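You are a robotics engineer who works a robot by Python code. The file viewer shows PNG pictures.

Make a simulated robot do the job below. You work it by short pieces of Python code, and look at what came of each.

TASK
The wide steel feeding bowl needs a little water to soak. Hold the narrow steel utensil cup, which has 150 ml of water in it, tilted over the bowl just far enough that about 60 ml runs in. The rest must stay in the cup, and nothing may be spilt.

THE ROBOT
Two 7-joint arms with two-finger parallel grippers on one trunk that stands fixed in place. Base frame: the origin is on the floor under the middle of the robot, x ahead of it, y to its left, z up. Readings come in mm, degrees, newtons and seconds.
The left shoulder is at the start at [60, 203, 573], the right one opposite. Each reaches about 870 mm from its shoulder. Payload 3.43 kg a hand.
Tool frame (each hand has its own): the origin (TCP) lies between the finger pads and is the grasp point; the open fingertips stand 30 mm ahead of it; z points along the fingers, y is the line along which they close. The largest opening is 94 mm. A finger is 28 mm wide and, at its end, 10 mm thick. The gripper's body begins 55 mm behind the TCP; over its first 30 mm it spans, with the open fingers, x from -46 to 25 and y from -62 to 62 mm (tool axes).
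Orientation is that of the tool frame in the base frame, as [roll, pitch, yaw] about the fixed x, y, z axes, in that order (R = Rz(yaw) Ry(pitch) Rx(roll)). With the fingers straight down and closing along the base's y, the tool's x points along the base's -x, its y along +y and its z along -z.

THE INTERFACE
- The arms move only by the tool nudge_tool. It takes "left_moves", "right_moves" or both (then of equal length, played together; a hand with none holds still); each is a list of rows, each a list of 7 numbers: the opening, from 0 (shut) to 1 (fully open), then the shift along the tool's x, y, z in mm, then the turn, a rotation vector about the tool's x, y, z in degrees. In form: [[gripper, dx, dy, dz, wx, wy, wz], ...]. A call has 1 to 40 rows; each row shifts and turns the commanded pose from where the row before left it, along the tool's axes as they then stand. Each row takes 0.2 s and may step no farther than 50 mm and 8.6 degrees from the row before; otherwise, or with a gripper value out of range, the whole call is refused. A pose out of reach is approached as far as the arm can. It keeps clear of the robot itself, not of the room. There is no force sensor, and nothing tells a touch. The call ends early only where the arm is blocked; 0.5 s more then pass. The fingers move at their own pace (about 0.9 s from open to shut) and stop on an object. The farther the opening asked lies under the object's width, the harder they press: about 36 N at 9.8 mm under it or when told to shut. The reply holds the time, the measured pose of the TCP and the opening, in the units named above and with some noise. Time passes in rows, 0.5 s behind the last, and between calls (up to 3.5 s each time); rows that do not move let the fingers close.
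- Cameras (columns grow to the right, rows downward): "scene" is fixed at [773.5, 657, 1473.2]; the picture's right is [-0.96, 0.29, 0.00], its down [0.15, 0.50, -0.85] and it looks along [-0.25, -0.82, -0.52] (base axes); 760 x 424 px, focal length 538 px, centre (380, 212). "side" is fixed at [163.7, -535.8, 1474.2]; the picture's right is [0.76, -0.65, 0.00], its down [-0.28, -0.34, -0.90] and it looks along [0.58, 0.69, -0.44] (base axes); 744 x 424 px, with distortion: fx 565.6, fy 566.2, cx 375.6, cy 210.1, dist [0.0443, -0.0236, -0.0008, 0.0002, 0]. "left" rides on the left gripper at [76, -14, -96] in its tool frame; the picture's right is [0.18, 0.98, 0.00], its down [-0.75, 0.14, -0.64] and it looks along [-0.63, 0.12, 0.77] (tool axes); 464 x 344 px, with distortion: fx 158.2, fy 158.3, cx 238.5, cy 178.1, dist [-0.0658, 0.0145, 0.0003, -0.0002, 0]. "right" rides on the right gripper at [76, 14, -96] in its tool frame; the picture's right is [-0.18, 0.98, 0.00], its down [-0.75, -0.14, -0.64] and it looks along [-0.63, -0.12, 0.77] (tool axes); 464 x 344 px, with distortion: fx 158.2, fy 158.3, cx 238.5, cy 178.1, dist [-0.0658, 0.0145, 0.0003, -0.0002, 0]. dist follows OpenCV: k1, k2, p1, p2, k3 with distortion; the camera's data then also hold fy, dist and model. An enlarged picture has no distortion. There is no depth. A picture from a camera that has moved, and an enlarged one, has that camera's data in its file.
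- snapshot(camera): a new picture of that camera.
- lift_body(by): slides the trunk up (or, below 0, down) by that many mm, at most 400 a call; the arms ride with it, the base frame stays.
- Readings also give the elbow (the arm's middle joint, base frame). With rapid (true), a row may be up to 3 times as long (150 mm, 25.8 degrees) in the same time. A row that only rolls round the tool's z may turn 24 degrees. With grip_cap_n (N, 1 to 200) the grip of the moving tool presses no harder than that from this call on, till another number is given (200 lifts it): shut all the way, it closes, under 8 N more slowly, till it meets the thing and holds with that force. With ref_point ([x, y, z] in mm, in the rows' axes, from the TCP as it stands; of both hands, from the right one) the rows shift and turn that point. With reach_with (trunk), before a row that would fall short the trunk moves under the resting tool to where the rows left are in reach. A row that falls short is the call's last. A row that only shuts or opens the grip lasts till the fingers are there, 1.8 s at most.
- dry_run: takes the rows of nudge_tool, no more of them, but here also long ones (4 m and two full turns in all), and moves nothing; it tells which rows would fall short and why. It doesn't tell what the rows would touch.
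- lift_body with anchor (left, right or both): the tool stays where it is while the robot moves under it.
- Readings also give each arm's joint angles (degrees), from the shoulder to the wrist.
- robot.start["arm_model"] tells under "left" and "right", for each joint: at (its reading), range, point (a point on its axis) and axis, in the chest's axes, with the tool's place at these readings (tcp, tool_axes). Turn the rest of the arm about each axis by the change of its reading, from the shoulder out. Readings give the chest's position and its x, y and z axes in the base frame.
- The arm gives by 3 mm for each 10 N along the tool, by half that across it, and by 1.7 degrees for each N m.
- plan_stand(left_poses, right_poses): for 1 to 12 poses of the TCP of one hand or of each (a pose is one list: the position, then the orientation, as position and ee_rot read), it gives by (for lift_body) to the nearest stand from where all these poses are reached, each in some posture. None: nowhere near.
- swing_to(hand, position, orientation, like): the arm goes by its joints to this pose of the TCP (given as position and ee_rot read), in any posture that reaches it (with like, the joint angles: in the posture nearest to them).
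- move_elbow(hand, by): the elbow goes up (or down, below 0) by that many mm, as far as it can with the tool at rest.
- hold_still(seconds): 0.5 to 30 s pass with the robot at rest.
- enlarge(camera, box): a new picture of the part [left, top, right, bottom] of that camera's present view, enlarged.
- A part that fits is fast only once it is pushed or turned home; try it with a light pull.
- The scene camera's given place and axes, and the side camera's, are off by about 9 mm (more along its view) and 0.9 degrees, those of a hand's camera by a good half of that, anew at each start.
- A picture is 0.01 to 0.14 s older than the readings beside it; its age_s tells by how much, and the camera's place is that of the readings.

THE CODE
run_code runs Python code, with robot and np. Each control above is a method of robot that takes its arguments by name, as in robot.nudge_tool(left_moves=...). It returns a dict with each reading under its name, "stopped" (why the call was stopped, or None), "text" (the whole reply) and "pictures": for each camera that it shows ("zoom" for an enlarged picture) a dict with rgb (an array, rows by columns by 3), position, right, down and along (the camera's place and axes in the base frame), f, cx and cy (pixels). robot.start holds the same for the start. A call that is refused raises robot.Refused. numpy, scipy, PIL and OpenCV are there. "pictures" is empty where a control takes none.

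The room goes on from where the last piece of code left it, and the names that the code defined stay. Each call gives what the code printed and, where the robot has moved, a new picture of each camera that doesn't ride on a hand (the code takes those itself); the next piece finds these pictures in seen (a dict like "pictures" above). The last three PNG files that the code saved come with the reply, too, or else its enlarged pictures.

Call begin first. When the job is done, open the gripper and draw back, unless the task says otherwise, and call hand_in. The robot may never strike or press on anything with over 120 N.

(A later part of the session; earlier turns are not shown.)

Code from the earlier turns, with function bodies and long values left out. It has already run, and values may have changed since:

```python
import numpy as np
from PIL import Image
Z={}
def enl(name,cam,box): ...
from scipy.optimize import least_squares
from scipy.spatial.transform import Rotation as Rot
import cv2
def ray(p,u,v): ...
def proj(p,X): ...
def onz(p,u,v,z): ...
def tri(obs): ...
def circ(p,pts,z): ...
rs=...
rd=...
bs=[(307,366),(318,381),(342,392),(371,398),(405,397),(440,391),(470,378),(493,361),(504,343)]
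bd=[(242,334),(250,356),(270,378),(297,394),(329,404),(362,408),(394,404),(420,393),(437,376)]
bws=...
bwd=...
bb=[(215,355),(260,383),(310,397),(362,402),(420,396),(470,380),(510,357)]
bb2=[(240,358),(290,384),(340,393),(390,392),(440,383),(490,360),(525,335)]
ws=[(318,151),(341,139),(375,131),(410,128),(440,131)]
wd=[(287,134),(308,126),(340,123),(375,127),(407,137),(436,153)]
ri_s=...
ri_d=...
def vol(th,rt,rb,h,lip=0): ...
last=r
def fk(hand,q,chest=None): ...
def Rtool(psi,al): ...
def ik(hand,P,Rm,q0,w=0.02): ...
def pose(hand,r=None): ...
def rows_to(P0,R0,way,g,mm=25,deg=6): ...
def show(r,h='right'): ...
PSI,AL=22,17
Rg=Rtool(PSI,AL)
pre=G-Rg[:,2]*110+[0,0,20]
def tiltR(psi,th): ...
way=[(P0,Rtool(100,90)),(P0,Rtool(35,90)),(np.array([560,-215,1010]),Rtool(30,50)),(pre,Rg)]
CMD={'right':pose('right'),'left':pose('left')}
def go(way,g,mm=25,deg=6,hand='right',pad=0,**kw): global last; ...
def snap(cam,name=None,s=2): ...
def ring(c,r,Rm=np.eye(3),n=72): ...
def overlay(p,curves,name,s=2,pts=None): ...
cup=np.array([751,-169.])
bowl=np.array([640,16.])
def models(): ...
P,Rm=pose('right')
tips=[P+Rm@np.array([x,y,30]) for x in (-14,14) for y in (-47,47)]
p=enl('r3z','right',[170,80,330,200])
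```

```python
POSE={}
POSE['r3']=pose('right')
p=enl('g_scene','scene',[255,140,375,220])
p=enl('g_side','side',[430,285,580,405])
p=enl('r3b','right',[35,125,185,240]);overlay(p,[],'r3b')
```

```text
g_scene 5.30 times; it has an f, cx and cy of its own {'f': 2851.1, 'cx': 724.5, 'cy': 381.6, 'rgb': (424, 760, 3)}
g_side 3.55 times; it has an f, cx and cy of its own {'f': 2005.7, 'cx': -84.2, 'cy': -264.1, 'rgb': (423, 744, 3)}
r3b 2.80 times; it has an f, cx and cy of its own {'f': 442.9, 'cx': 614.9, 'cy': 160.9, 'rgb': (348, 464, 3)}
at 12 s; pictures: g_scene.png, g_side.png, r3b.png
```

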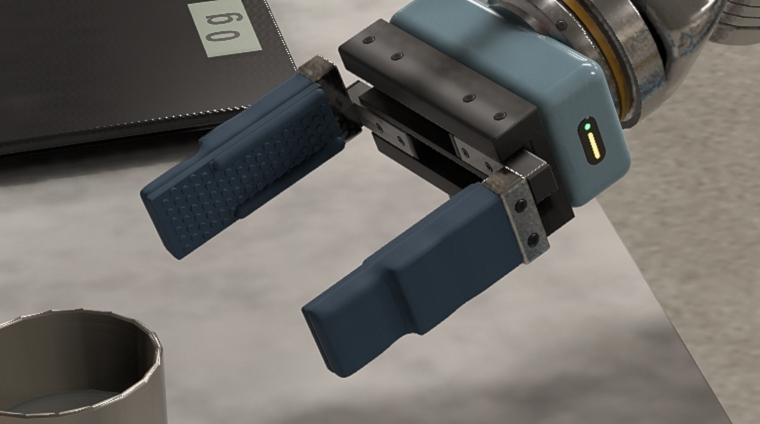

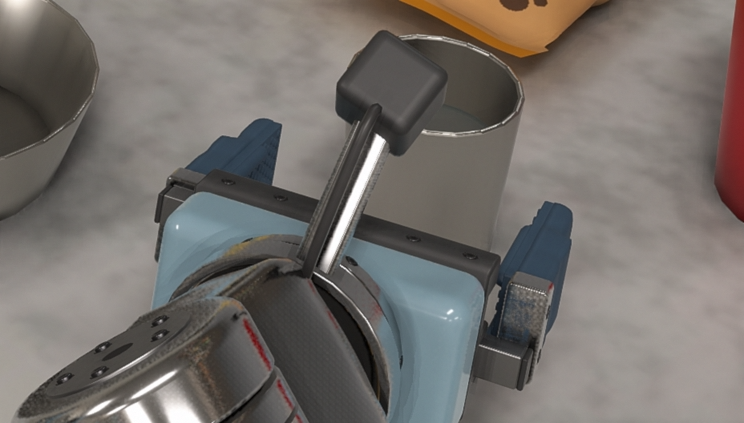

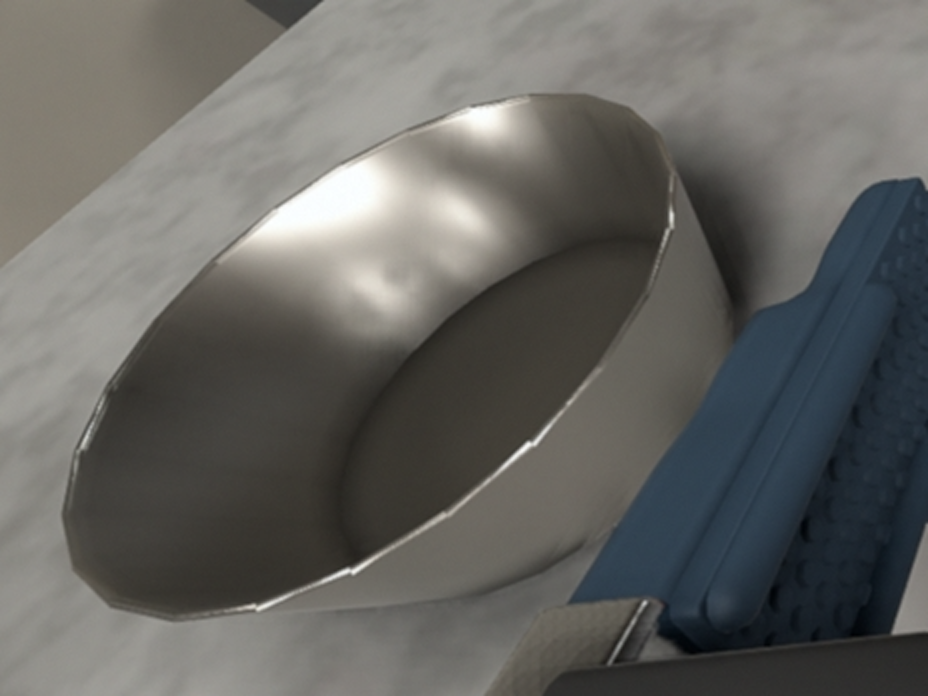

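```python
def corr(p,dp,dr):
    # dp, dr in the camera's own axes
    B=np.c_[p['right'],p['down'],p['along']];B2=B@Rot.from_rotvec(np.radians(dr)).as_matrix()
    q=dict(p);q['position']=p['position']+B@dp;q['right'],q['down'],q['along']=B2.T;return q
camof=lambda n:'scene' if ('scene' in n or n=='z1') else 'side' if ('side' in n or n=='z2') else 'right'
h=lambda L,s=2:[(u/s,v/s) for u,v in L]
circ_obs=[('cup_scene','cr',rs),('cup_side','cr',rd),('cup_scene','cb',bs),('cup_side','cb',bd),
 ('bowl_scene','br',bws),('bowl_side','br',bwd),('bowl_side','bb',bb),('bowl_scene','bb',bb2),
 ('r3z','cr',h([(187,229),(192,193),(217,159),(257,125),(304,103),(352,89),(402,85),(447,90),(484,107),(509,133),(517,160),(509,195),(481,229),(441,261),(387,286),(326,298),(271,297),(226,283),(198,259)])),
 ('r3z','cb',h([(340,517),(370,532),(404,537),(440,531),(472,516),(497,494),(513,465)])),
 ('r3b','br',h([(62,515),(74,452),(108,385),(158,318),(214,258),(275,208),(340,165),(407,130),(470,106),(530,94),(585,94),(630,108),(662,136),(677,178),(674,228),(649,295),(603,368),(535,445),(448,516),(353,573),(258,610),(175,621),(111,608),(72,570)])),
 ('r2','cr',h([(426,289),(434,268),(455,251),(485,244),(512,251),(525,272),(519,296),(495,314),(465,321),(438,312)])),
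 ('r2','cb',h([(470,371),(490,377),(510,370)])),
 ('r1','cb',h([(490,96),(505,108),(524,112),(545,106),(562,90)])),
 ('r1','br',h([(91,105),(95,70),(108,30),(100,160),(125,195),(160,214),(195,216),(230,200),(270,160),(294,115),(298,75),(288,35)])),
 ('cup_scene','cw',ws),('cup_side','cw',wd),('r3z','cw',h([(268,275),(295,248),(335,228),(380,217),(425,215),(464,223)])),
 ('cup_scene','ci',ri_s),('cup_side','ci',ri_d)]
pt_obs=[('g_scene','s',(2,),(369,40)),('g_scene','s',(1,),(397,56)),('g_scene','s',(-1,),(469,98)),('g_scene','s',(-2,),(500,116)),
('g_side','s',(-2,),(229,182)),('g_side','s',(-1,),(281,198)),('g_side','s',(1,),(414,239)),('g_side','s',(2,),(471,256)),
('r3','s',(-2,),(127,257.5)),('r3','s',(-1,),(171,255.5)),('r3','s',(1,),(299,244.5)),('r3','s',(2,),(357.5,238)),
('g_scene','t',(1,1),(146,196)),('g_scene','t',(-1,1),(180,260)),('g_scene','t',(1,-1),(302,308)),
('g_side','t',(1,-1),(282,123)),('g_side','t',(1,1),(545,201)),
('r3z','t',(1,-1),(42,214)),('r3z','t',(-1,-1),(75,280.5)),('r3z','t',(1,1),(363.5,159)),('r3z','t',(-1,1),(359.5,239))]
names=['cx','cy','zt','ch','crt','crb','bx','by','bh','brt','brb','wd','wall','sx','sy1','sy2','sz','tx','ty','tz']
x0=np.r_[np.zeros(18),751,-169,906,89,35,30,640,16,48,76,62,30,2.3,16,20,38,-60,14,47,30]
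def unpack(x):
    C={c:(x[6*i:6*i+3],x[6*i+3:6*i+6]) for i,c in enumerate(('scene','side','right'))}
    return C,dict(zip(names,x[18:]))
def res(x):
    C,g=unpack(x);out=[]
    cs={'cr':(g['cx'],g['cy'],g['zt']+g['ch'],g['crt']),'cb':(g['cx'],g['cy'],g['zt'],g['crb']),'br':(g['bx'],g['by'],g['zt']+g['bh'],g['brt']),'bb':(g['bx'],g['by'],g['zt'],g['brb']),
     'ci':(g['cx'],g['cy'],g['zt']+g['ch'],g['crt']-g['wall']),
     'cw':(g['cx'],g['cy'],g['zt']+g['ch']-g['wd'],g['crt']-g['wall']-(g['crt']-g['crb'])*g['wd']/g['ch'])}
    for n,k,pts in circ_obs:
        p=corr(Z[n],*C[camof(n)]);c=cs[k]
        w=1/0.7 if n not in('r1','r2') else 1/1.5
        for u,v in pts: out.append(w*(np.linalg.norm(onz(p,u,v,c[2])[:2]-c[:2])-c[3]))
    P,Rm=POSE['r3']
    for n,k,i,uv in pt_obs:
        p=corr(Z[n],*C[camof(n)])
        X=[g['sx'],np.sign(i[0])*g['sy%d'%abs(i[0])],g['sz']] if k=='s' else [i[0]*g['tx'],i[1]*g['ty'],g['tz']]
        X=P+Rm@np.array(X);d=np.linalg.norm(X-p['position'])
        out+=list((proj(p,X)[0]-uv)*d/p['f']/(0.4 if k=='s' else 0.8))
    for c,s in (('scene',1),('side',1),('right',.55)):
        out+=list(C[c][0]/np.array([5,5,8])/s)+list(C[c][1]/.55/s)
    out+=[(g['tx']-14)/1,(g['ty']-47)/.7,(g['tz']-30)/1]
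    return np.array(out)
s=least_squares(res,x0,x_scale=1.0)
CC,GG=unpack(s.x)
print({k:(a.round(1),b.round(2)) for k,(a,b) in CC.items()});print({k:round(v,1) for k,v in GG.items()});print(np.sqrt((s.fun**2).mean()),s.fun[-63:].round(1))
print(np.sqrt(np.diag(np.linalg.inv(s.jac.T@s.jac)))[18:].round(1))
```

```text
{'scene': (array([ 0.9, -5.4, 11.9]), array([-0.18,  0.36,  1.07])), 'side': (array([ 3.4,  1.7, 11.5]), array([ 0.47, -0.24,  0.14])), 'right': (array([0.7, 0.3, 8.4]), array([-0.34,  0.02, -0.09]))}
{'cx': np.float64(743.1), 'cy': np.float64(-164.9), 'zt': np.float64(919.9), 'ch': np.float64(84.4), 'crt': np.float64(34.1), 'crb': np.float64(29.0), 'bx': np.float64(637.0), 'by': np.float64(18.0), 'bh': np.float64(45.5), 'brt': np.float64(74.7), 'brb': np.float64(59.1), 'wd': np.float64(29.0), 'wall': np.float64(2.4), 'sx': np.float64(24.1), 'sy1': np.float64(21.6), 'sy2': np.float64(39.4), 'sz': np.float64(-64.7), 'tx': np.float64(13.9), 'ty': np.float64(48.0), 'tz': np.float64(29.2)}
0.7465706977798808 [ 0.3  0.3  0.5  0.5  0.2  0.1 -0.  -0.1  0.  -0.5  0.3 -0.3  0.  -0.2
 -0.2  0.3  0.1  0.  -0.2 -0.4  0.3  0.1  0.3  0.   2.1  2.  -0.1  0.4
 -0.6 -0.3  0.1  0.   0.4 -0.2  0.3 -0.9  0.1  0.1  0.6 -0.5  0.2 -0.
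  0.2 -1.1  1.5 -0.3  0.7  2.   0.7  0.3  1.4  0.8 -0.4  0.2  0.3  0.1
  1.9 -1.1  0.1 -0.3 -0.1  1.4 -0.8]
[0.8 0.5 0.7 0.5 0.2 0.3 0.6 1.1 0.5 0.3 0.5 0.2 0.1 0.4 0.2 0.3 0.6 0.3
 0.3 0.7]
at 12 s; pictures: none, as the robot has not moved
```

```python
def cp(n): return corr(Z[n],*CC[camof(n)])
def rebase(h='right'): CMD[h]=pose(h)
hd=np.array([np.cos(np.radians(PSI)),np.sin(np.radians(PSI)),0])
G=np.array([GG['cx'],GG['cy'],965.])-8*hd
rebase()
go([(G-hd*62+[0,0,8],Rg)],1,mm=15,pad=2)
POSE['r4']=pose('right')
def models(): 
    g=GG;return [ring([g['cx'],g['cy'],g['zt']+g['ch']],g['crt']),ring([g['cx'],g['cy'],g['zt']],g['crb']),ring([g['bx'],g['by'],g['zt']+g['bh']],g['brt']),ring([g['bx'],g['by'],g['zt']],g['brb'])]
enl('r4z','right',[150,50,350,220]);overlay(cp('r4z'),models(),'r4z')
```

```text
t 13.4 stop None [678.8, -189.8, 974.2] [179.8, -73.1, 22.1] gap 94.2 q [-34.3, 16.5, -34.8, 78.6, 42.4, 25.1, 123.3] el [177.6, -261.8, 1013.1] chest [0.9, 1.4, 692.0]
  err [0.6 1.3 1.2] [-0.02 -0.11 -0.09]
r4z 1.93 times; it has an f, cx and cy of its own {'f': 306.0, 'cx': 207.4, 'cy': 264.1, 'rgb': (348, 464, 3)}
at 13 s; pictures: scene, side, r4z.png
```

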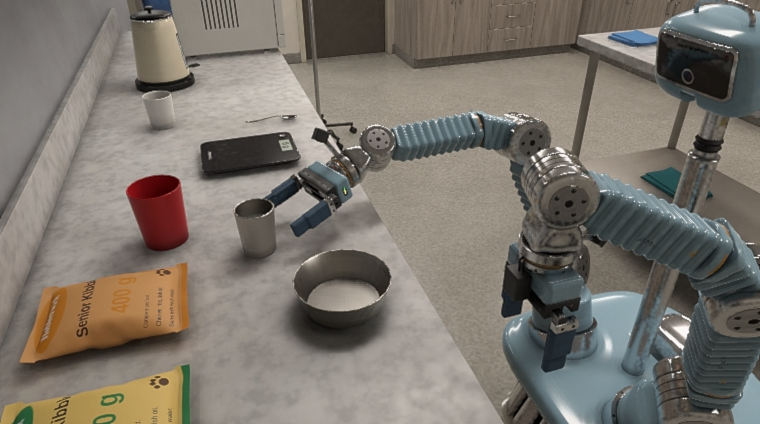

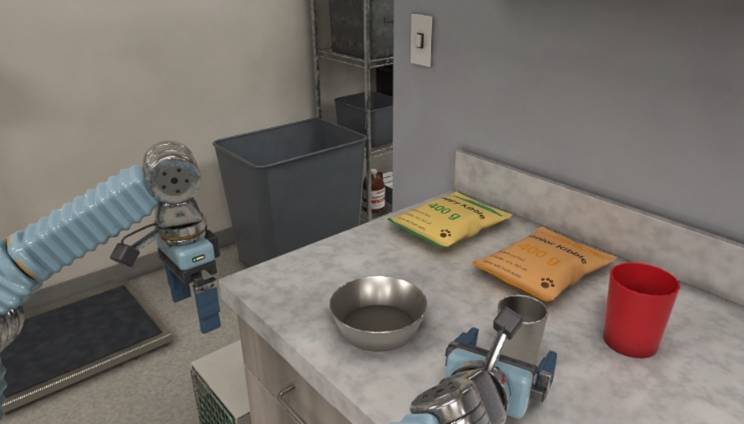

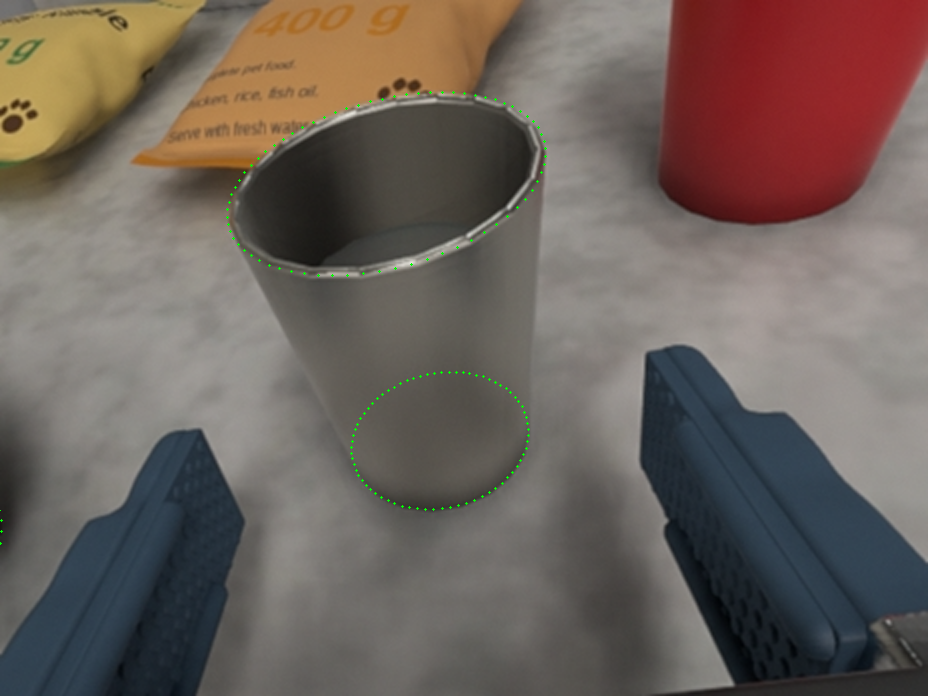

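```python
rebase()
go([(G,Rg)],1,mm=10,pad=2)
POSE['r5']=pose('right')
enl('r5z','right',[110,50,350,260]);overlay(cp('r5z'),models(),'r5z')
enl('g2_scene','scene',[215,165,360,270])
```

```text
t 15.6 stop None [736.6, -167.9, 966.5] [-179.8, -72.8, 21.9] gap 94.2 q [-28.8, 28.2, -33.2, 64.7, 46.3, 29.1, 125.3] el [235.9, -231.7, 986.3] chest [1.0, 1.4, 692.0]
  err [ 0.9 -0.   1.5] [-0.02  0.21  0.09]
r5z 1.56 times; it has an f, cx and cy of its own {'f': 246.3, 'cx': 246.5, 'cy': 213.5, 'rgb': (348, 464, 3)}
g2_scene 4.04 times; it has an f, cx and cy of its own {'f': 2172.3, 'cx': 753.5, 'cy': 189.8, 'rgb': (424, 760, 3)}
at 16 s; pictures: scene, side, r5z.png, g2_scene.png
```

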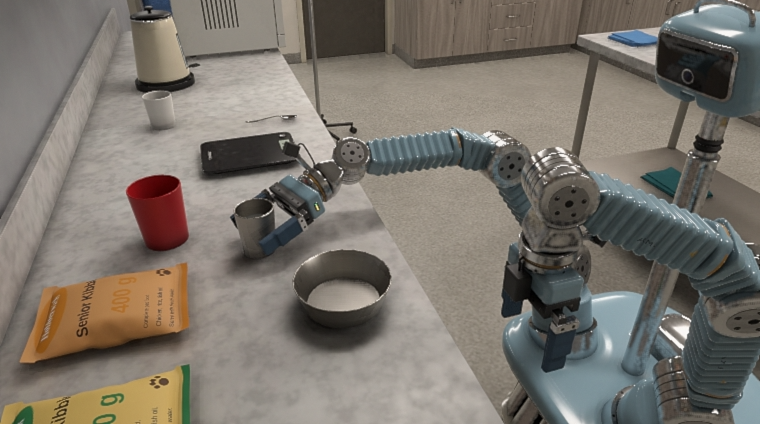

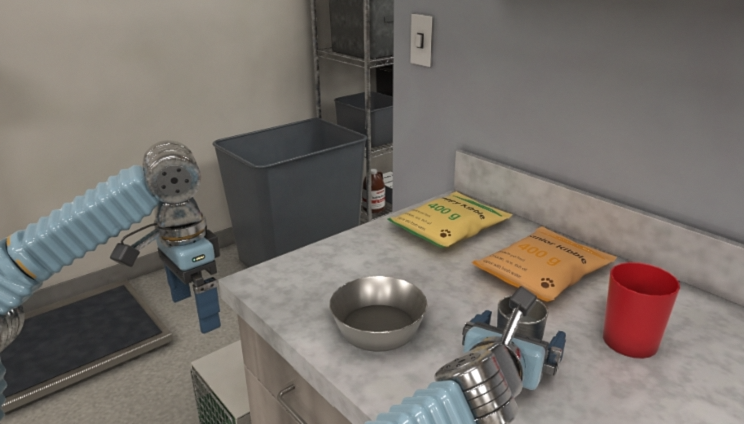

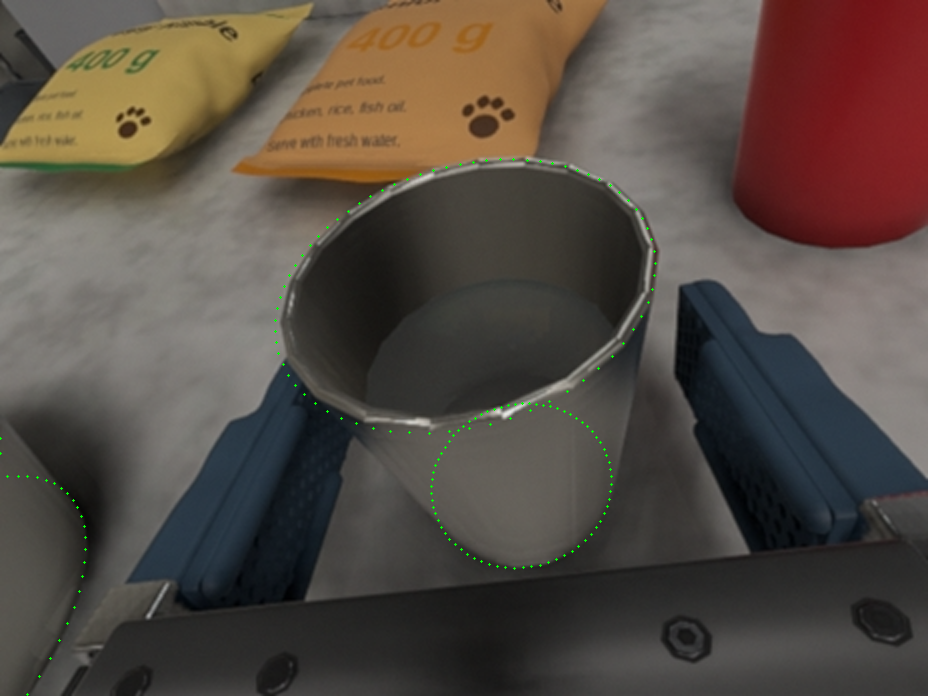

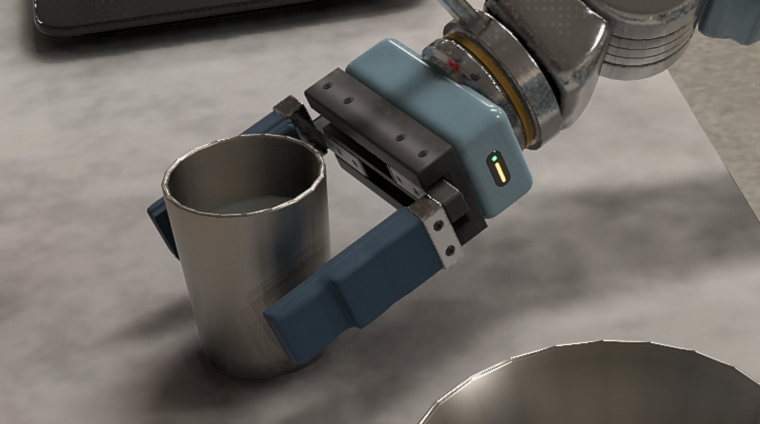

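```python
for g in (0.76,0.71,0.67,0.62,0.55):
    last=robot.nudge_tool(right_moves=[[g,0,0,0,0,0,0]]*2);show(last)
GR=0.55
POSE['r6']=pose('right')
enl('r6z','right',[110,50,350,260]);overlay(cp('r6z'),models(),'r6z')
enl('g3_scene','scene',[215,165,360,270]);overlay(cp('g3_scene'),models(),'g3_scene',s=1)
```

```text
t 16.3 stop None [736.7, -167.5, 966.7] [-179.6, -72.8, 21.8] gap 71.1 q [-28.9, 28.3, -33.3, 64.6, 46.1, 29.2, 125.6] el [235.4, -228.7, 986.1] chest [1.0, 1.4, 692.0]
t 17.1 stop None [736.5, -167.6, 966.3] [-179.6, -72.7, 21.8] gap 66.9 q [-28.9, 28.2, -33.3, 64.7, 46.1, 29.2, 125.5] el [235.8, -232.9, 987.0] chest [1.0, 1.4, 692.0]
t 17.9 stop None [736.6, -167.5, 966.3] [-179.5, -72.7, 21.7] gap 66.2 q [-29.0, 28.3, -33.4, 64.6, 46.0, 29.3, 125.7] el [235.8, -232.9, 987.0] chest [1.0, 1.4, 692.0]
t 18.7 stop None [736.7, -167.9, 966.4] [-179.6, -72.6, 21.7] gap 66.0 q [-28.9, 28.3, -33.5, 64.5, 46.0, 29.4, 125.8] el [236.4, -232.8, 989.7] chest [1.1, 1.4, 692.0]
t 19.3 stop None [736.7, -167.5, 966.4] [179.7, -72.9, 22.4] gap 66.1 q [-28.9, 28.2, -33.2, 64.8, 46.2, 28.9, 125.2] el [233.8, -231.6, 986.4] chest [1.1, 1.4, 692.0]
r6z 1.56 times; it has an f, cx and cy of its own {'f': 246.3, 'cx': 246.5, 'cy': 213.5, 'rgb': (348, 464, 3)}
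g3_scene 4.04 times; it has an f, cx and cy of its own {'f': 2172.3, 'cx': 753.5, 'cy': 189.8, 'rgb': (424, 760, 3)}
at 19 s; pictures: scene, side, r6z.png, g3_scene.png
```

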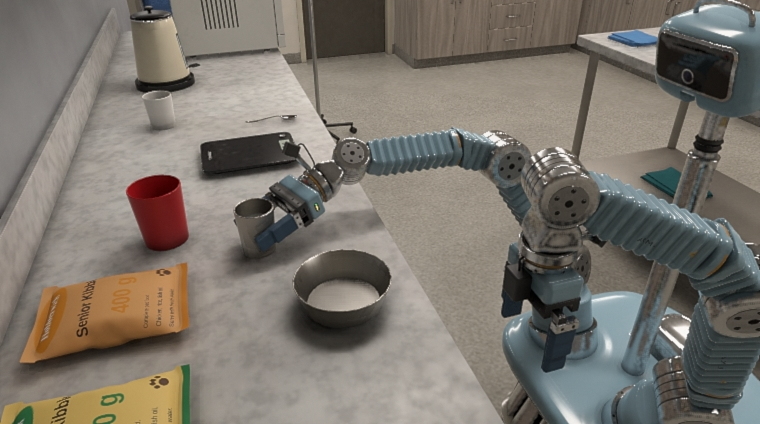

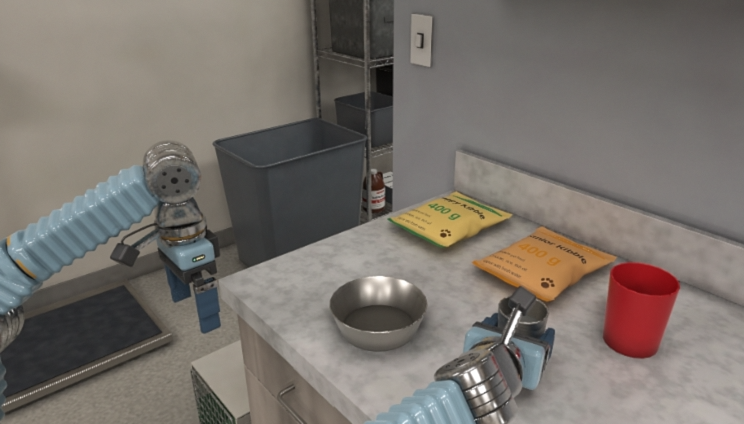

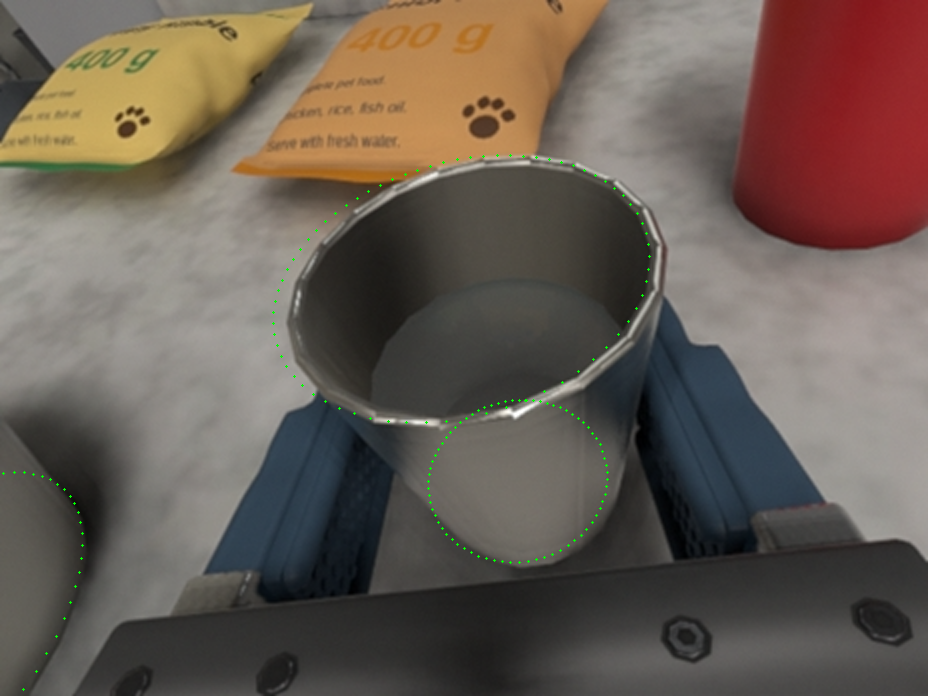

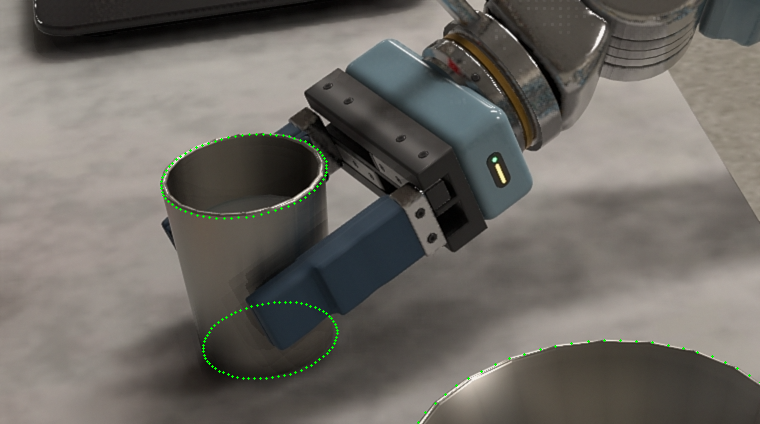

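```python
def play(traj,g,hand='right',pad=0):
    # traj: poses, one row each
    return go(traj,g,mm=49,deg=8.5,hand=hand,pad=pad)
def smooth(P0,R0,P1,R1,n):
    rv=Rot.from_matrix(R0.T@R1).as_rotvec();out=[]
    for i in range(1,n+1):
        s=(1-np.cos(np.pi*i/n))/2
        out.append((P0+(np.array(P1)-P0)*s,R0@Rot.from_rotvec(rv*s).as_matrix()))
    return out
GRASP=(np.array([736.7,-167.6,966.4]),CMD['right'][1].copy())
CMD['right']=(GRASP[0].copy(),GRASP[1])
play(smooth(*CMD['right'],GRASP[0]+[0,0,70],GRASP[1],12),GR,pad=2)
POSE['r7']=pose('right')
enl('r7z','right',[110,50,350,260]);overlay(cp('r7z'),[],'r7z')
# cup in the tool frame
cupbase_w=np.array([GG['cx']+0.6,GG['cy']-1.0,GG['zt']])
cb_t=Rg.T@(cupbase_w-GRASP[0]); Rc_t=Rg.T@Rot.from_euler('z',PSI,degrees=True).as_matrix()  # cup axes: fwd,left,up
H,RT,RB=85.5,34.5,29.3
lip_t=cb_t+Rc_t@np.array([0,RT-1,H]);print(cb_t,lip_t)
def box(x,y,z,st=4):
    g=np.stack(np.meshgrid(*[np.linspace(a,b,int((b-a)/st)+2) for a,b in (x,y,z)]),-1).reshape(-1,3)
    m=np.zeros(len(g),bool)
    for i,(a,b) in enumerate((x,y,z)): m|=np.isclose(g[:,i],a)|np.isclose(g[:,i],b)
    return g[m]
parts={'cup':np.vstack([ring(cb_t+Rc_t[:,2]*z,RB+(RT-RB)*z/H,Rc_t) for z in np.linspace(0,H,20)]),
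'finger':np.vstack([box((-14,14),(-44,-33),(-2,30)),box((-15,15),(-52,-33),(-58,-2))]),
'body':np.vstack([box((-46,25),(-55,55),(-85,-55)),box((-46,35),(-52,52),(-130,-85))]),
'wrist':np.vstack([ring([0,0,z],50) for z in range(-250,-130,6)])}
BC=np.array([GG['bx'],GG['by']]);ZT=GG['zt'];BH=46;BRT=75.5;BRB=60
def clear(X):
    r=np.linalg.norm(X[:,:2]-BC,axis=1);z=X[:,2]-ZT
    a=np.array([BRB,0]);b=np.array([BRT,BH]);q=np.c_[r,z]
    t=np.clip((q-a)@(b-a)/((b-a)@(b-a)),0,1)
    return min(np.linalg.norm(q-(a+t[:,None]*(b-a)),axis=1).min(),z.min())
def pourpose(psi,th,off,zl,fw=0):
    Rm=tiltR(psi,th)@Rtool(psi,AL)
    d=np.array([-np.sin(np.radians(psi)),np.cos(np.radians(psi))]);f=np.array([d[1],-d[0]])
    L=np.r_[BC-d*off+f*fw,zl]
    return L-Rm@lip_t,Rm
for off,fw in ((15,0),(25,0),(25,-15),(30,-20)):
  for th in (20,30,40,45,50,55,60,63):
    for zl in range(1080,960,-1):
        P,Rm=pourpose(35,th,off,zl,fw);c={k:clear(P+v@Rm.T) for k,v in parts.items()}
        if min(c.values())<8:break
    print(off,fw,th,zl-ZT-BH,min(c,key=c.get),end=' | ')
  print()
```

```text
t 22.2 stop None [736.0, -166.0, 1036.8] [179.5, -72.9, 22.6] gap 66.1 q [-29.0, 33.9, -39.6, 44.1, 40.5, 42.8, 140.2] el [259.3, -215.8, 973.8] chest [1.2, 1.5, 692.0]
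  err [-0.7  1.6  0.4] [-0.17  0.04  0.12]
r7z 1.56 times; it has an f, cx and cy of its own {'f': 246.3, 'cx': 246.5, 'cy': 213.5, 'rgb': (348, 464, 3)}
[-42.3782133    1.02194173  20.42515582] [ 39.38584334 -32.47805827  -4.57262494]
15 0 20 79.0982245523345 cup | 15 0 30 76.0982245523345 body | 15 0 40 70.0982245523345 cup | 15 0 45 64.0982245523345 cup | 15 0 50 57.0982245523345 body | 15 0 55 53.0982245523345 body | 15 0 60 48.0982245523345 body | 15 0 63 46.0982245523345 body | 
25 0 20 82.0982245523345 cup | 25 0 30 78.0982245523345 cup | 25 0 40 65.0982245523345 cup | 25 0 45 56.0982245523345 body | 25 0 50 52.0982245523345 body | 25 0 55 50.0982245523345 finger | 25 0 60 48.0982245523345 finger | 25 0 63 45.0982245523345 finger | 
25 -15 20 84.0982245523345 cup | 25 -15 30 79.0982245523345 cup | 25 -15 40 65.0982245523345 cup | 25 -15 45 55.0982245523345 cup | 25 -15 50 50.0982245523345 finger | 25 -15 55 49.0982245523345 finger | 25 -15 60 47.0982245523345 finger | 25 -15 63 46.0982245523345 finger | 
30 -20 20 85.0982245523345 cup | 30 -20 30 79.0982245523345 cup | 30 -20 40 58.0982245523345 cup | 30 -20 45 54.0982245523345 finger | 30 -20 50 53.0982245523345 finger | 30 -20 55 52.0982245523345 finger | 30 -20 60 51.0982245523345 finger | 30 -20 63 49.0982245523345 finger |
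at 22 s; pictures: scene, side, r7z.png
```

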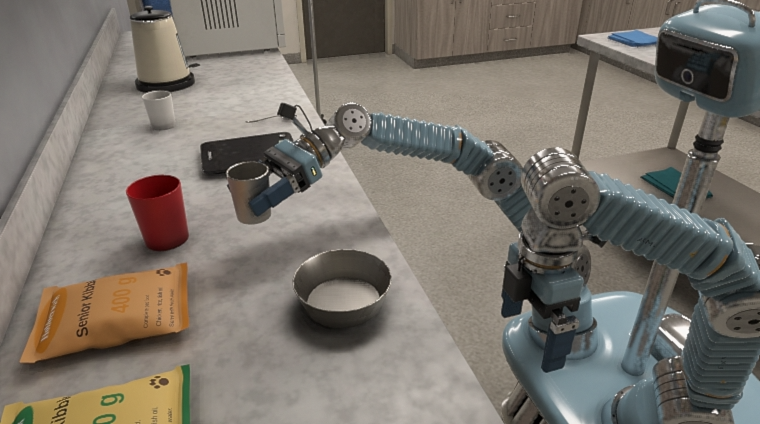

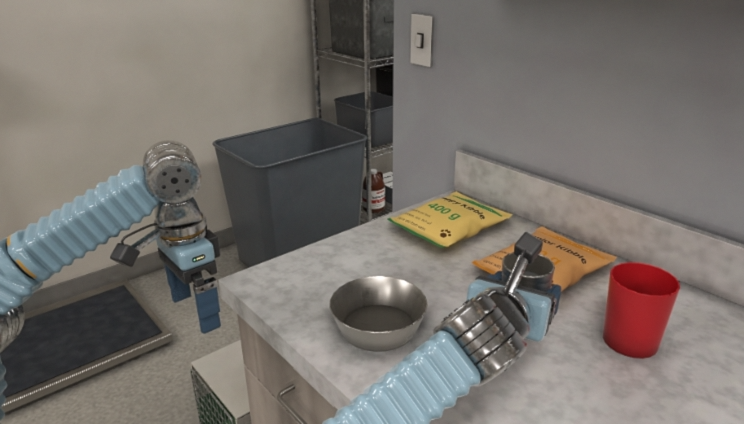

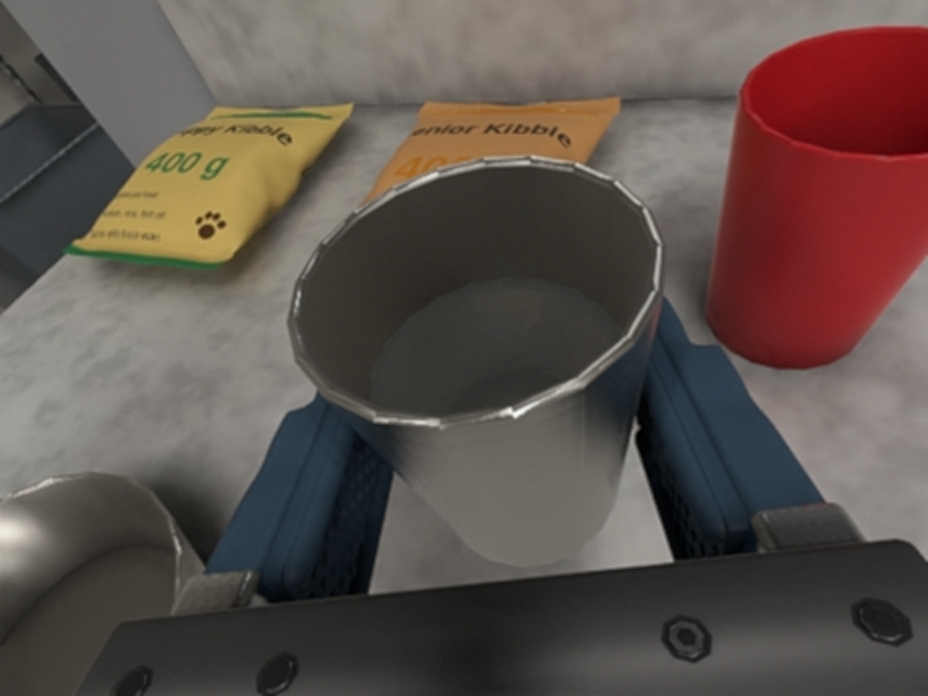

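```python
def stretch(p,name,lo=20,hi=130,s=2,curves=()):
    q=dict(p);q['rgb']=np.clip((p['rgb'].astype(float)-lo)/(hi-lo)*255,0,255).astype(np.uint8);overlay(q,curves,name,s)
p=enl('lev0','right',[158,78,302,186]);stretch(p,'lev0')
p=enl('lev0_scene','scene',[190,155,317,226])
for psi in (25,35,45):
    q=np.array(last['right_joint angles'])
    for th,zl in ((0,100),(20,88),(40,67),(50,54),(60,50)):
        P,Rm=pourpose(psi,th,25,ZT+BH+zl,-8)
        q,e=ik('right',P,Rm,q);print(psi,th,P.round(),q.round(),round(e,1),fk('right',q)[2][5].round())
```

```text
lev0 3.10 times; it has an f, cx and cy of its own {'f': 490.5, 'cx': 259.9, 'cy': 323.0, 'rgb': (348, 464, 3)}
lev0_scene 5.97 times; it has an f, cx and cy of its own {'f': 3212.5, 'cx': 1135.4, 'cy': 340.4, 'rgb': (424, 760, 3)}
25 0 [ 648.  -40. 1027.] [-60.  24. -49.  73.  28.  26. 149.] 0.0 [ 470. -123. 1087.]
25 20 [ 652.  -51. 1028.] [-63.  25. -53.  74.  18.  22. 140.] 0.0 [ 466. -115. 1085.]
25 40 [ 655.  -56. 1024.] [-67.  26. -57.  78.   9.  15. 132.] 0.0 [ 461. -104. 1070.]
25 50 [ 655.  -57. 1020.] [-70.  27. -60.  81.   4.  10. 128.] 0.0 [ 458.  -98. 1058.]
25 60 [ 655.  -56. 1025.] [-72.  28. -63.  82.  -0.   7. 124.] 0.0 [ 455.  -92. 1055.]
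35 0 [ 658.  -38. 1027.] [-44.  24. -34.  67.  37.  33. 134.] 0.0 [ 497. -150. 1087.]
35 20 [ 664.  -47. 1028.] [-46.  23. -35.  69.  29.  27. 122.] 0.0 [ 492. -143. 1085.]
35 40 [ 668.  -52. 1024.] [-48.  22. -34.  74.  21.  18. 110.] 0.0 [ 485. -133. 1070.]
35 50 [ 668.  -53. 1020.] [-48.  21. -33.  77.  17.  13. 104.] 0.0 [ 481. -128. 1058.]
35 60 [ 668.  -52. 1025.] [-50.  21. -34.  78.  12.   9.  99.] 0.0 [ 477. -122. 1055.]
45 0 [ 667.  -33. 1027.] [-35.  28. -28.  58.  46.  45. 124.] 0.0 [ 528. -172. 1087.]
45 20 [ 675.  -41. 1028.] [-36.  27. -27.  61.  41.  38. 108.] 0.0 [ 522. -166. 1085.]
45 40 [ 679.  -46. 1024.] [-35.  24. -23.  67.  38.  28.  89.] 0.0 [ 513. -157. 1070.]
45 50 [ 680.  -46. 1020.] [-33.  23. -19.  71.  37.  21.  78.] 0.0 [ 509. -153. 1058.]
45 60 [ 679.  -46. 1025.] [-32.  22. -15.  73.  36.  17.  69.] 0.0 [ 504. -148. 1055.]
at 22 s; pictures: lev0.png, lev0_scene.png
```

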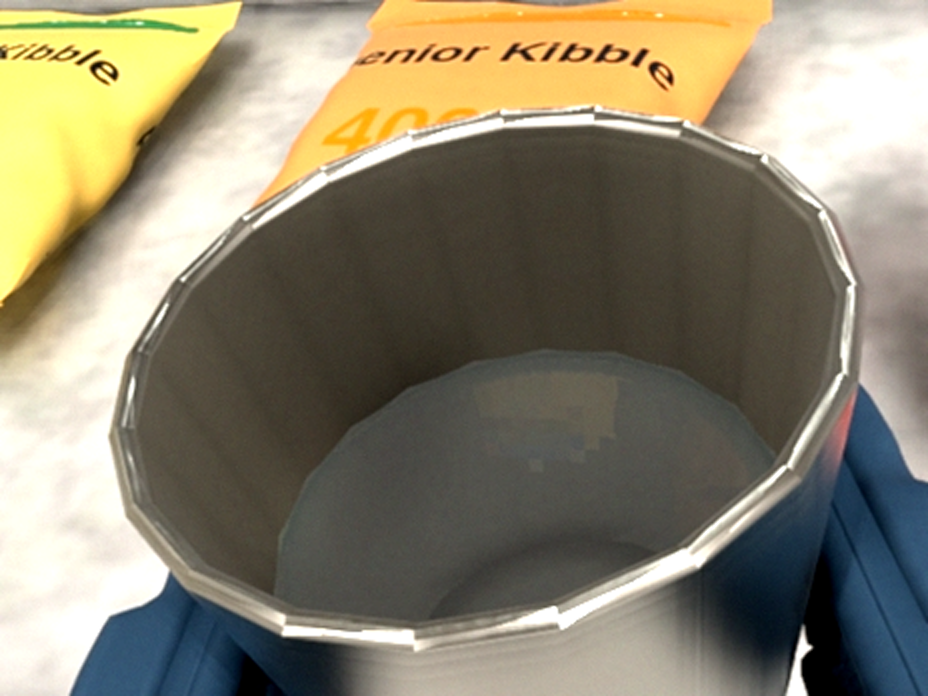

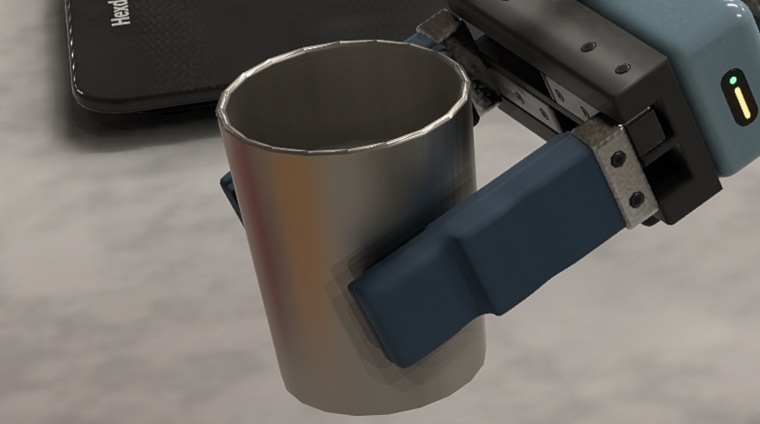

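```python
POSE['lev0']=pose('right')
def intool(n,ps):
    p=dict(cp(n));P,Rm=ps
    p['position']=Rm.T@(p['position']-P)
    for k in('right','down','along'):p[k]=Rm.T@p[k]
    return p
def incup(p,cb,Rc):
    p=dict(p);p['position']=Rc.T@(p['position']-cb)
    for k in('right','down','along'):p[k]=Rc.T@p[k]
    return p
pt=intool('lev0',POSE['lev0']);pt7=intool('r7z',POSE['r7']);ps7=intool('lev0_scene',POSE['lev0'])
print(pt['position'],pt['along'])
outer=h([(128,353),(176,278),(244,214),(320,168),(408,132),(500,109),(596,104),(687,119),(768,153),(830,208),(861,283),(858,378),(803,477),(698,570),(560,630),(414,651),(281,637),(180,585),(126,517),(110,435)])
inner=h([(139,359),(186,286),(251,227),(327,180),(414,147),(503,126),(594,124),(682,137),(758,167),(818,220),(846,287),(840,372),(785,463),(688,547),(556,606),(415,628),(285,614),(187,568),(135,500),(123,431)])
wat=h([(275,590),(279,540),(305,482),(350,428),(410,387),(475,361),(545,349),(615,352),(680,371),(735,405),(775,455)])
flo=h([(432,615),(455,583),(490,558),(535,542),(580,538),(620,541),(655,552)])
base7=h([(470,549),(497,563),(527,568),(557,564),(582,549),(602,526)])
rim_s=[(216,110),(222,93),(241,75),(268,59),(302,47),(340,41),(378,40),(413,44),(443,53),(464,67),(472,84),(468,103),(450,122),(423,139),(388,149),(348,155),(307,156),(271,151),(241,142),(222,127)]
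base_s=[(288,393),(302,405),(329,413),(361,416),(394,413),(427,405),(456,393),(476,377),(486,360)]
def rr(p,pts,z): return np.array([np.linalg.norm(onz(p,u,v,z)[:2]) for u,v in pts])
def f(x):
    cb=x[:3];Rc=Rc_t@Rot.from_rotvec([x[3],x[4],0],degrees=True).as_matrix();Hh,rt,rb,w,wd,fl=x[5:11]
    a=incup(pt,cb,Rc);b=incup(pt7,cb,Rc);c=incup(ps7,cb+x[11:14],Rc)
    ri=lambda z: rb-w+(rt-rb)*z/Hh
    return np.r_[(rr(a,outer,Hh)-rt)/.3,(rr(a,inner,Hh)-(rt-w))/.3,(rr(a,wat,Hh-wd)-ri(Hh-wd))/.3,(rr(a,flo,fl)-ri(fl))/.5,(rr(b,base7,0)-rb)/.5,(rr(c,rim_s,Hh)-rt)/.4,(rr(c,base_s,0)-rb)/.4,x[11:14]/1.5,x[3:5]/1]
s=least_squares(f,np.r_[cb_t,0,0,85,34.3,29.3,2.3,29,3,0,0,0])
print(s.x.round(2),np.sqrt((s.fun**2).mean()));print(np.sqrt(np.diag(np.linalg.inv(s.jac.T@s.jac))).round(2))
FIT=s.x.copy()
from scipy.optimize import brentq
def upvol(lv,rt,rb,hh): r=rb+(rt-rb)*lv/hh;return np.pi*lv/3*(r*r+r*rb+rb*rb)/1e3
Hh,rt,rb,w,wd,fl=FIT[5:11]
for w_,fl_ in ((w,fl),(w,2),(1.5,2),(w,5)):
    g=(rt-w_,rb-w_+(rt-rb)*fl_/Hh,Hh-fl_);V0=upvol(Hh-fl_-wd,*g)
    print(np.round(g,1),'V0',round(V0,1),'start',brentq(lambda t:vol(t,*g)-V0,10,80),'stop',brentq(lambda t:vol(t,*g)-.6*V0,10,80))
```

```text
[ 72.84569411  12.28868953 -89.83855093] [-0.63621004 -0.11731094  0.76251734]
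[-4.185e+01  1.990e+00  2.079e+01 -5.700e-01 -2.600e-01  8.468e+01
  3.421e+01  2.916e+01  2.140e+00  2.941e+01  1.784e+01  4.000e-02
 -1.700e-01  5.300e-01] 1.146241194225774
[0.31 0.14 0.35 0.1  0.1  0.32 0.11 0.28 0.09 0.21 0.73 0.74 1.23 0.54]
[32.1 28.1 66.8] V0 100.3 start 43.295630200016774 stop 55.77153975612297
[32.1 27.1 82.7] V0 138.2 start 43.29563406279612 stop 58.35761090107041
[32.7 27.8 82.7] V0 144.5 start 42.71421437668398 stop 57.848458685845294
[32.1 27.3 79.7] V0 131.2 start 43.29563072817167 stop 57.861165177891095
at 22 s; pictures: none, as the robot has not moved
```

```python
cb_t=FIT[:3].copy();lip_t=cb_t+Rc_t@np.array([0,RT-1,H])
PP=40
def PPose(th):
    zl=np.interp(th,[0,10,20,30,40,45,50,55,60,65],[104,98,90,82,68,58,53,52,50,48])
    return pourpose(PP,th,25,ZT+BH+zl,-8)
for th in range(0,64,4):
    P,Rm=PPose(th);print(th,{k:round(clear(P+v@Rm.T)) for k,v in parts.items()})
CMD['right']=(pose('right')[0],CMD['right'][1])
tr=smooth(*CMD['right'],*PPose(0),18)
tl=[PPose(36*(1-np.cos(np.pi*i/20))/2) for i in range(1,21)]
print(robot.dry_run(right_moves=rows_to(*CMD['right'],[tr[-1]]+[PPose(t) for t in range(6,63,4)],GR,49,8.5))['text'])
play(tr,GR,pad=2)
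```

```text
0 {'cup': 18, 'finger': 63, 'body': 37, 'wrist': 103}
4 {'cup': 18, 'finger': 60, 'body': 33, 'wrist': 102}
8 {'cup': 18, 'finger': 57, 'body': 30, 'wrist': 102}
12 {'cup': 17, 'finger': 52, 'body': 27, 'wrist': 101}
16 {'cup': 15, 'finger': 48, 'body': 24, 'wrist': 100}
20 {'cup': 14, 'finger': 44, 'body': 21, 'wrist': 99}
24 {'cup': 12, 'finger': 40, 'body': 20, 'wrist': 98}
28 {'cup': 11, 'finger': 36, 'body': 19, 'wrist': 96}
32 {'cup': 8, 'finger': 32, 'body': 19, 'wrist': 94}
36 {'cup': 7, 'finger': 27, 'body': 18, 'wrist': 90}
40 {'cup': 9, 'finger': 23, 'body': 17, 'wrist': 86}
44 {'cup': 8, 'finger': 16, 'body': 14, 'wrist': 79}
48 {'cup': 10, 'finger': 12, 'body': 13, 'wrist': 76}
52 {'cup': 13, 'finger': 10, 'body': 13, 'wrist': 74}
56 {'cup': 17, 'finger': 9, 'body': 14, 'wrist': 75}
60 {'cup': 20, 'finger': 9, 'body': 15, 'wrist': 74}
every row is in reach
t 27.0 stop None [660.6, -37.1, 1030.5] [-179.6, -72.7, 39.6] gap 66.1 q [-40.2, 24.9, -30.9, 62.9, 40.8, 39.5, 129.9] el [203.0, -215.3, 1004.1] chest [1.0, 1.5, 692.0]
  err [-0.7 -1.8 -0. ] [-0.1   0.31 -0.02]
at 27 s; pictures: scene, side
```

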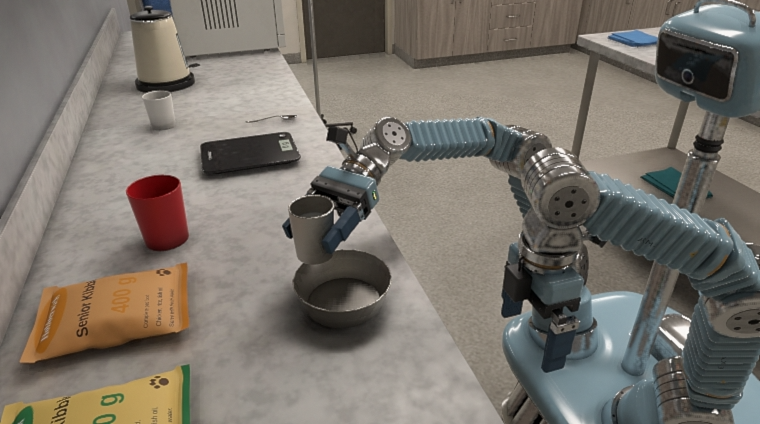

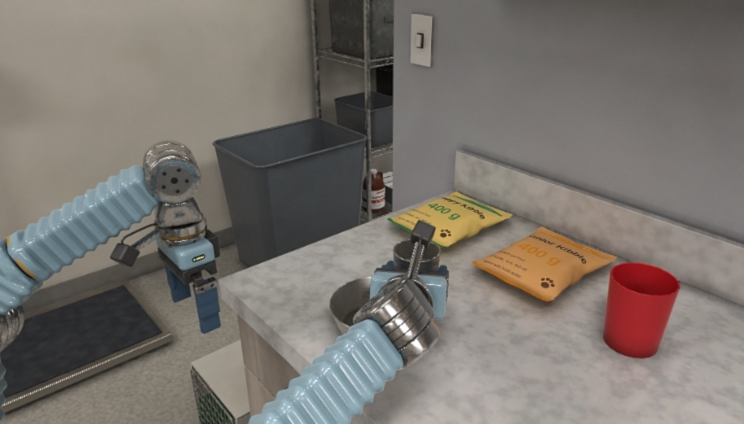

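```python
def PPose(th):
    zl=np.interp(th,[0,10,20,30,36,40,45,50,55,60,65],[104,99,92,85,78,71,61,55,53,51,49])
    return pourpose(PP,th,25,ZT+BH+zl,-8)
TH=0
def tilt(th,n,pad=0):
    global TH
    play([PPose(TH+(th-TH)*(1-np.cos(np.pi*i/n))/2) for i in range(1,n+1)],GR,pad=pad);TH=th;state()
def state():
    P,Rm=pose('right');up=Rm@Rc_t[:,2]
    print('  tilt %.2f'%np.degrees(np.arccos(up[2])),'lip',(P+Rm@lip_t).round(1),{k:round(clear(P+v@Rm.T)) for k,v in parts.items()})
def look(tag,ov=False):
    P,Rm=pose('right');POSE[tag]=(P,Rm)
    cur=models()[2:3]+[ring(P+Rm@(cb_t+Rc_t[:,2]*84.7),34.2,Rm@Rc_t),ring(P+Rm@cb_t,29.2,Rm@Rc_t)] if ov else []
    enl(tag+'_scene','scene',[270,195,420,335]);overlay(cp(tag+'_scene'),cur,tag+'_scene',2)
    enl(tag+'_h','right',[80,70,320,250]);overlay(cp(tag+'_h'),cur,tag+'_h',2)
tilt(36,20,pad=2)
look('t36',True)
```

```text
t 31.4 stop None [671.8, -48.6, 1028.7] [112.5, -50.8, 102.0] gap 66.1 q [-41.8, 22.9, -29.1, 68.4, 29.9, 25.9, 103.3] el [193.6, -214.8, 1006.9] chest [1.0, 1.6, 692.0]
  err [-0.5 -0.1 -1.9] [ 0.04  0.38 -0.07]
  tilt 35.73 lip [ 646.5   -6.4 1042.2] {'cup': 9, 'finger': 30, 'body': 20, 'wrist': 93}
t36_scene 3.03 times; it has an f, cx and cy of its own {'f': 1629.2, 'cx': 486.0, 'cy': 51.5, 'rgb': (424, 760, 3)}
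t36_h 1.80 times; it has an f, cx and cy of its own {'f': 285.5, 'cx': 308.7, 'cy': 209.7, 'rgb': (348, 464, 3)}
at 32 s; pictures: scene, side, t36_scene.png, t36_h.png
```

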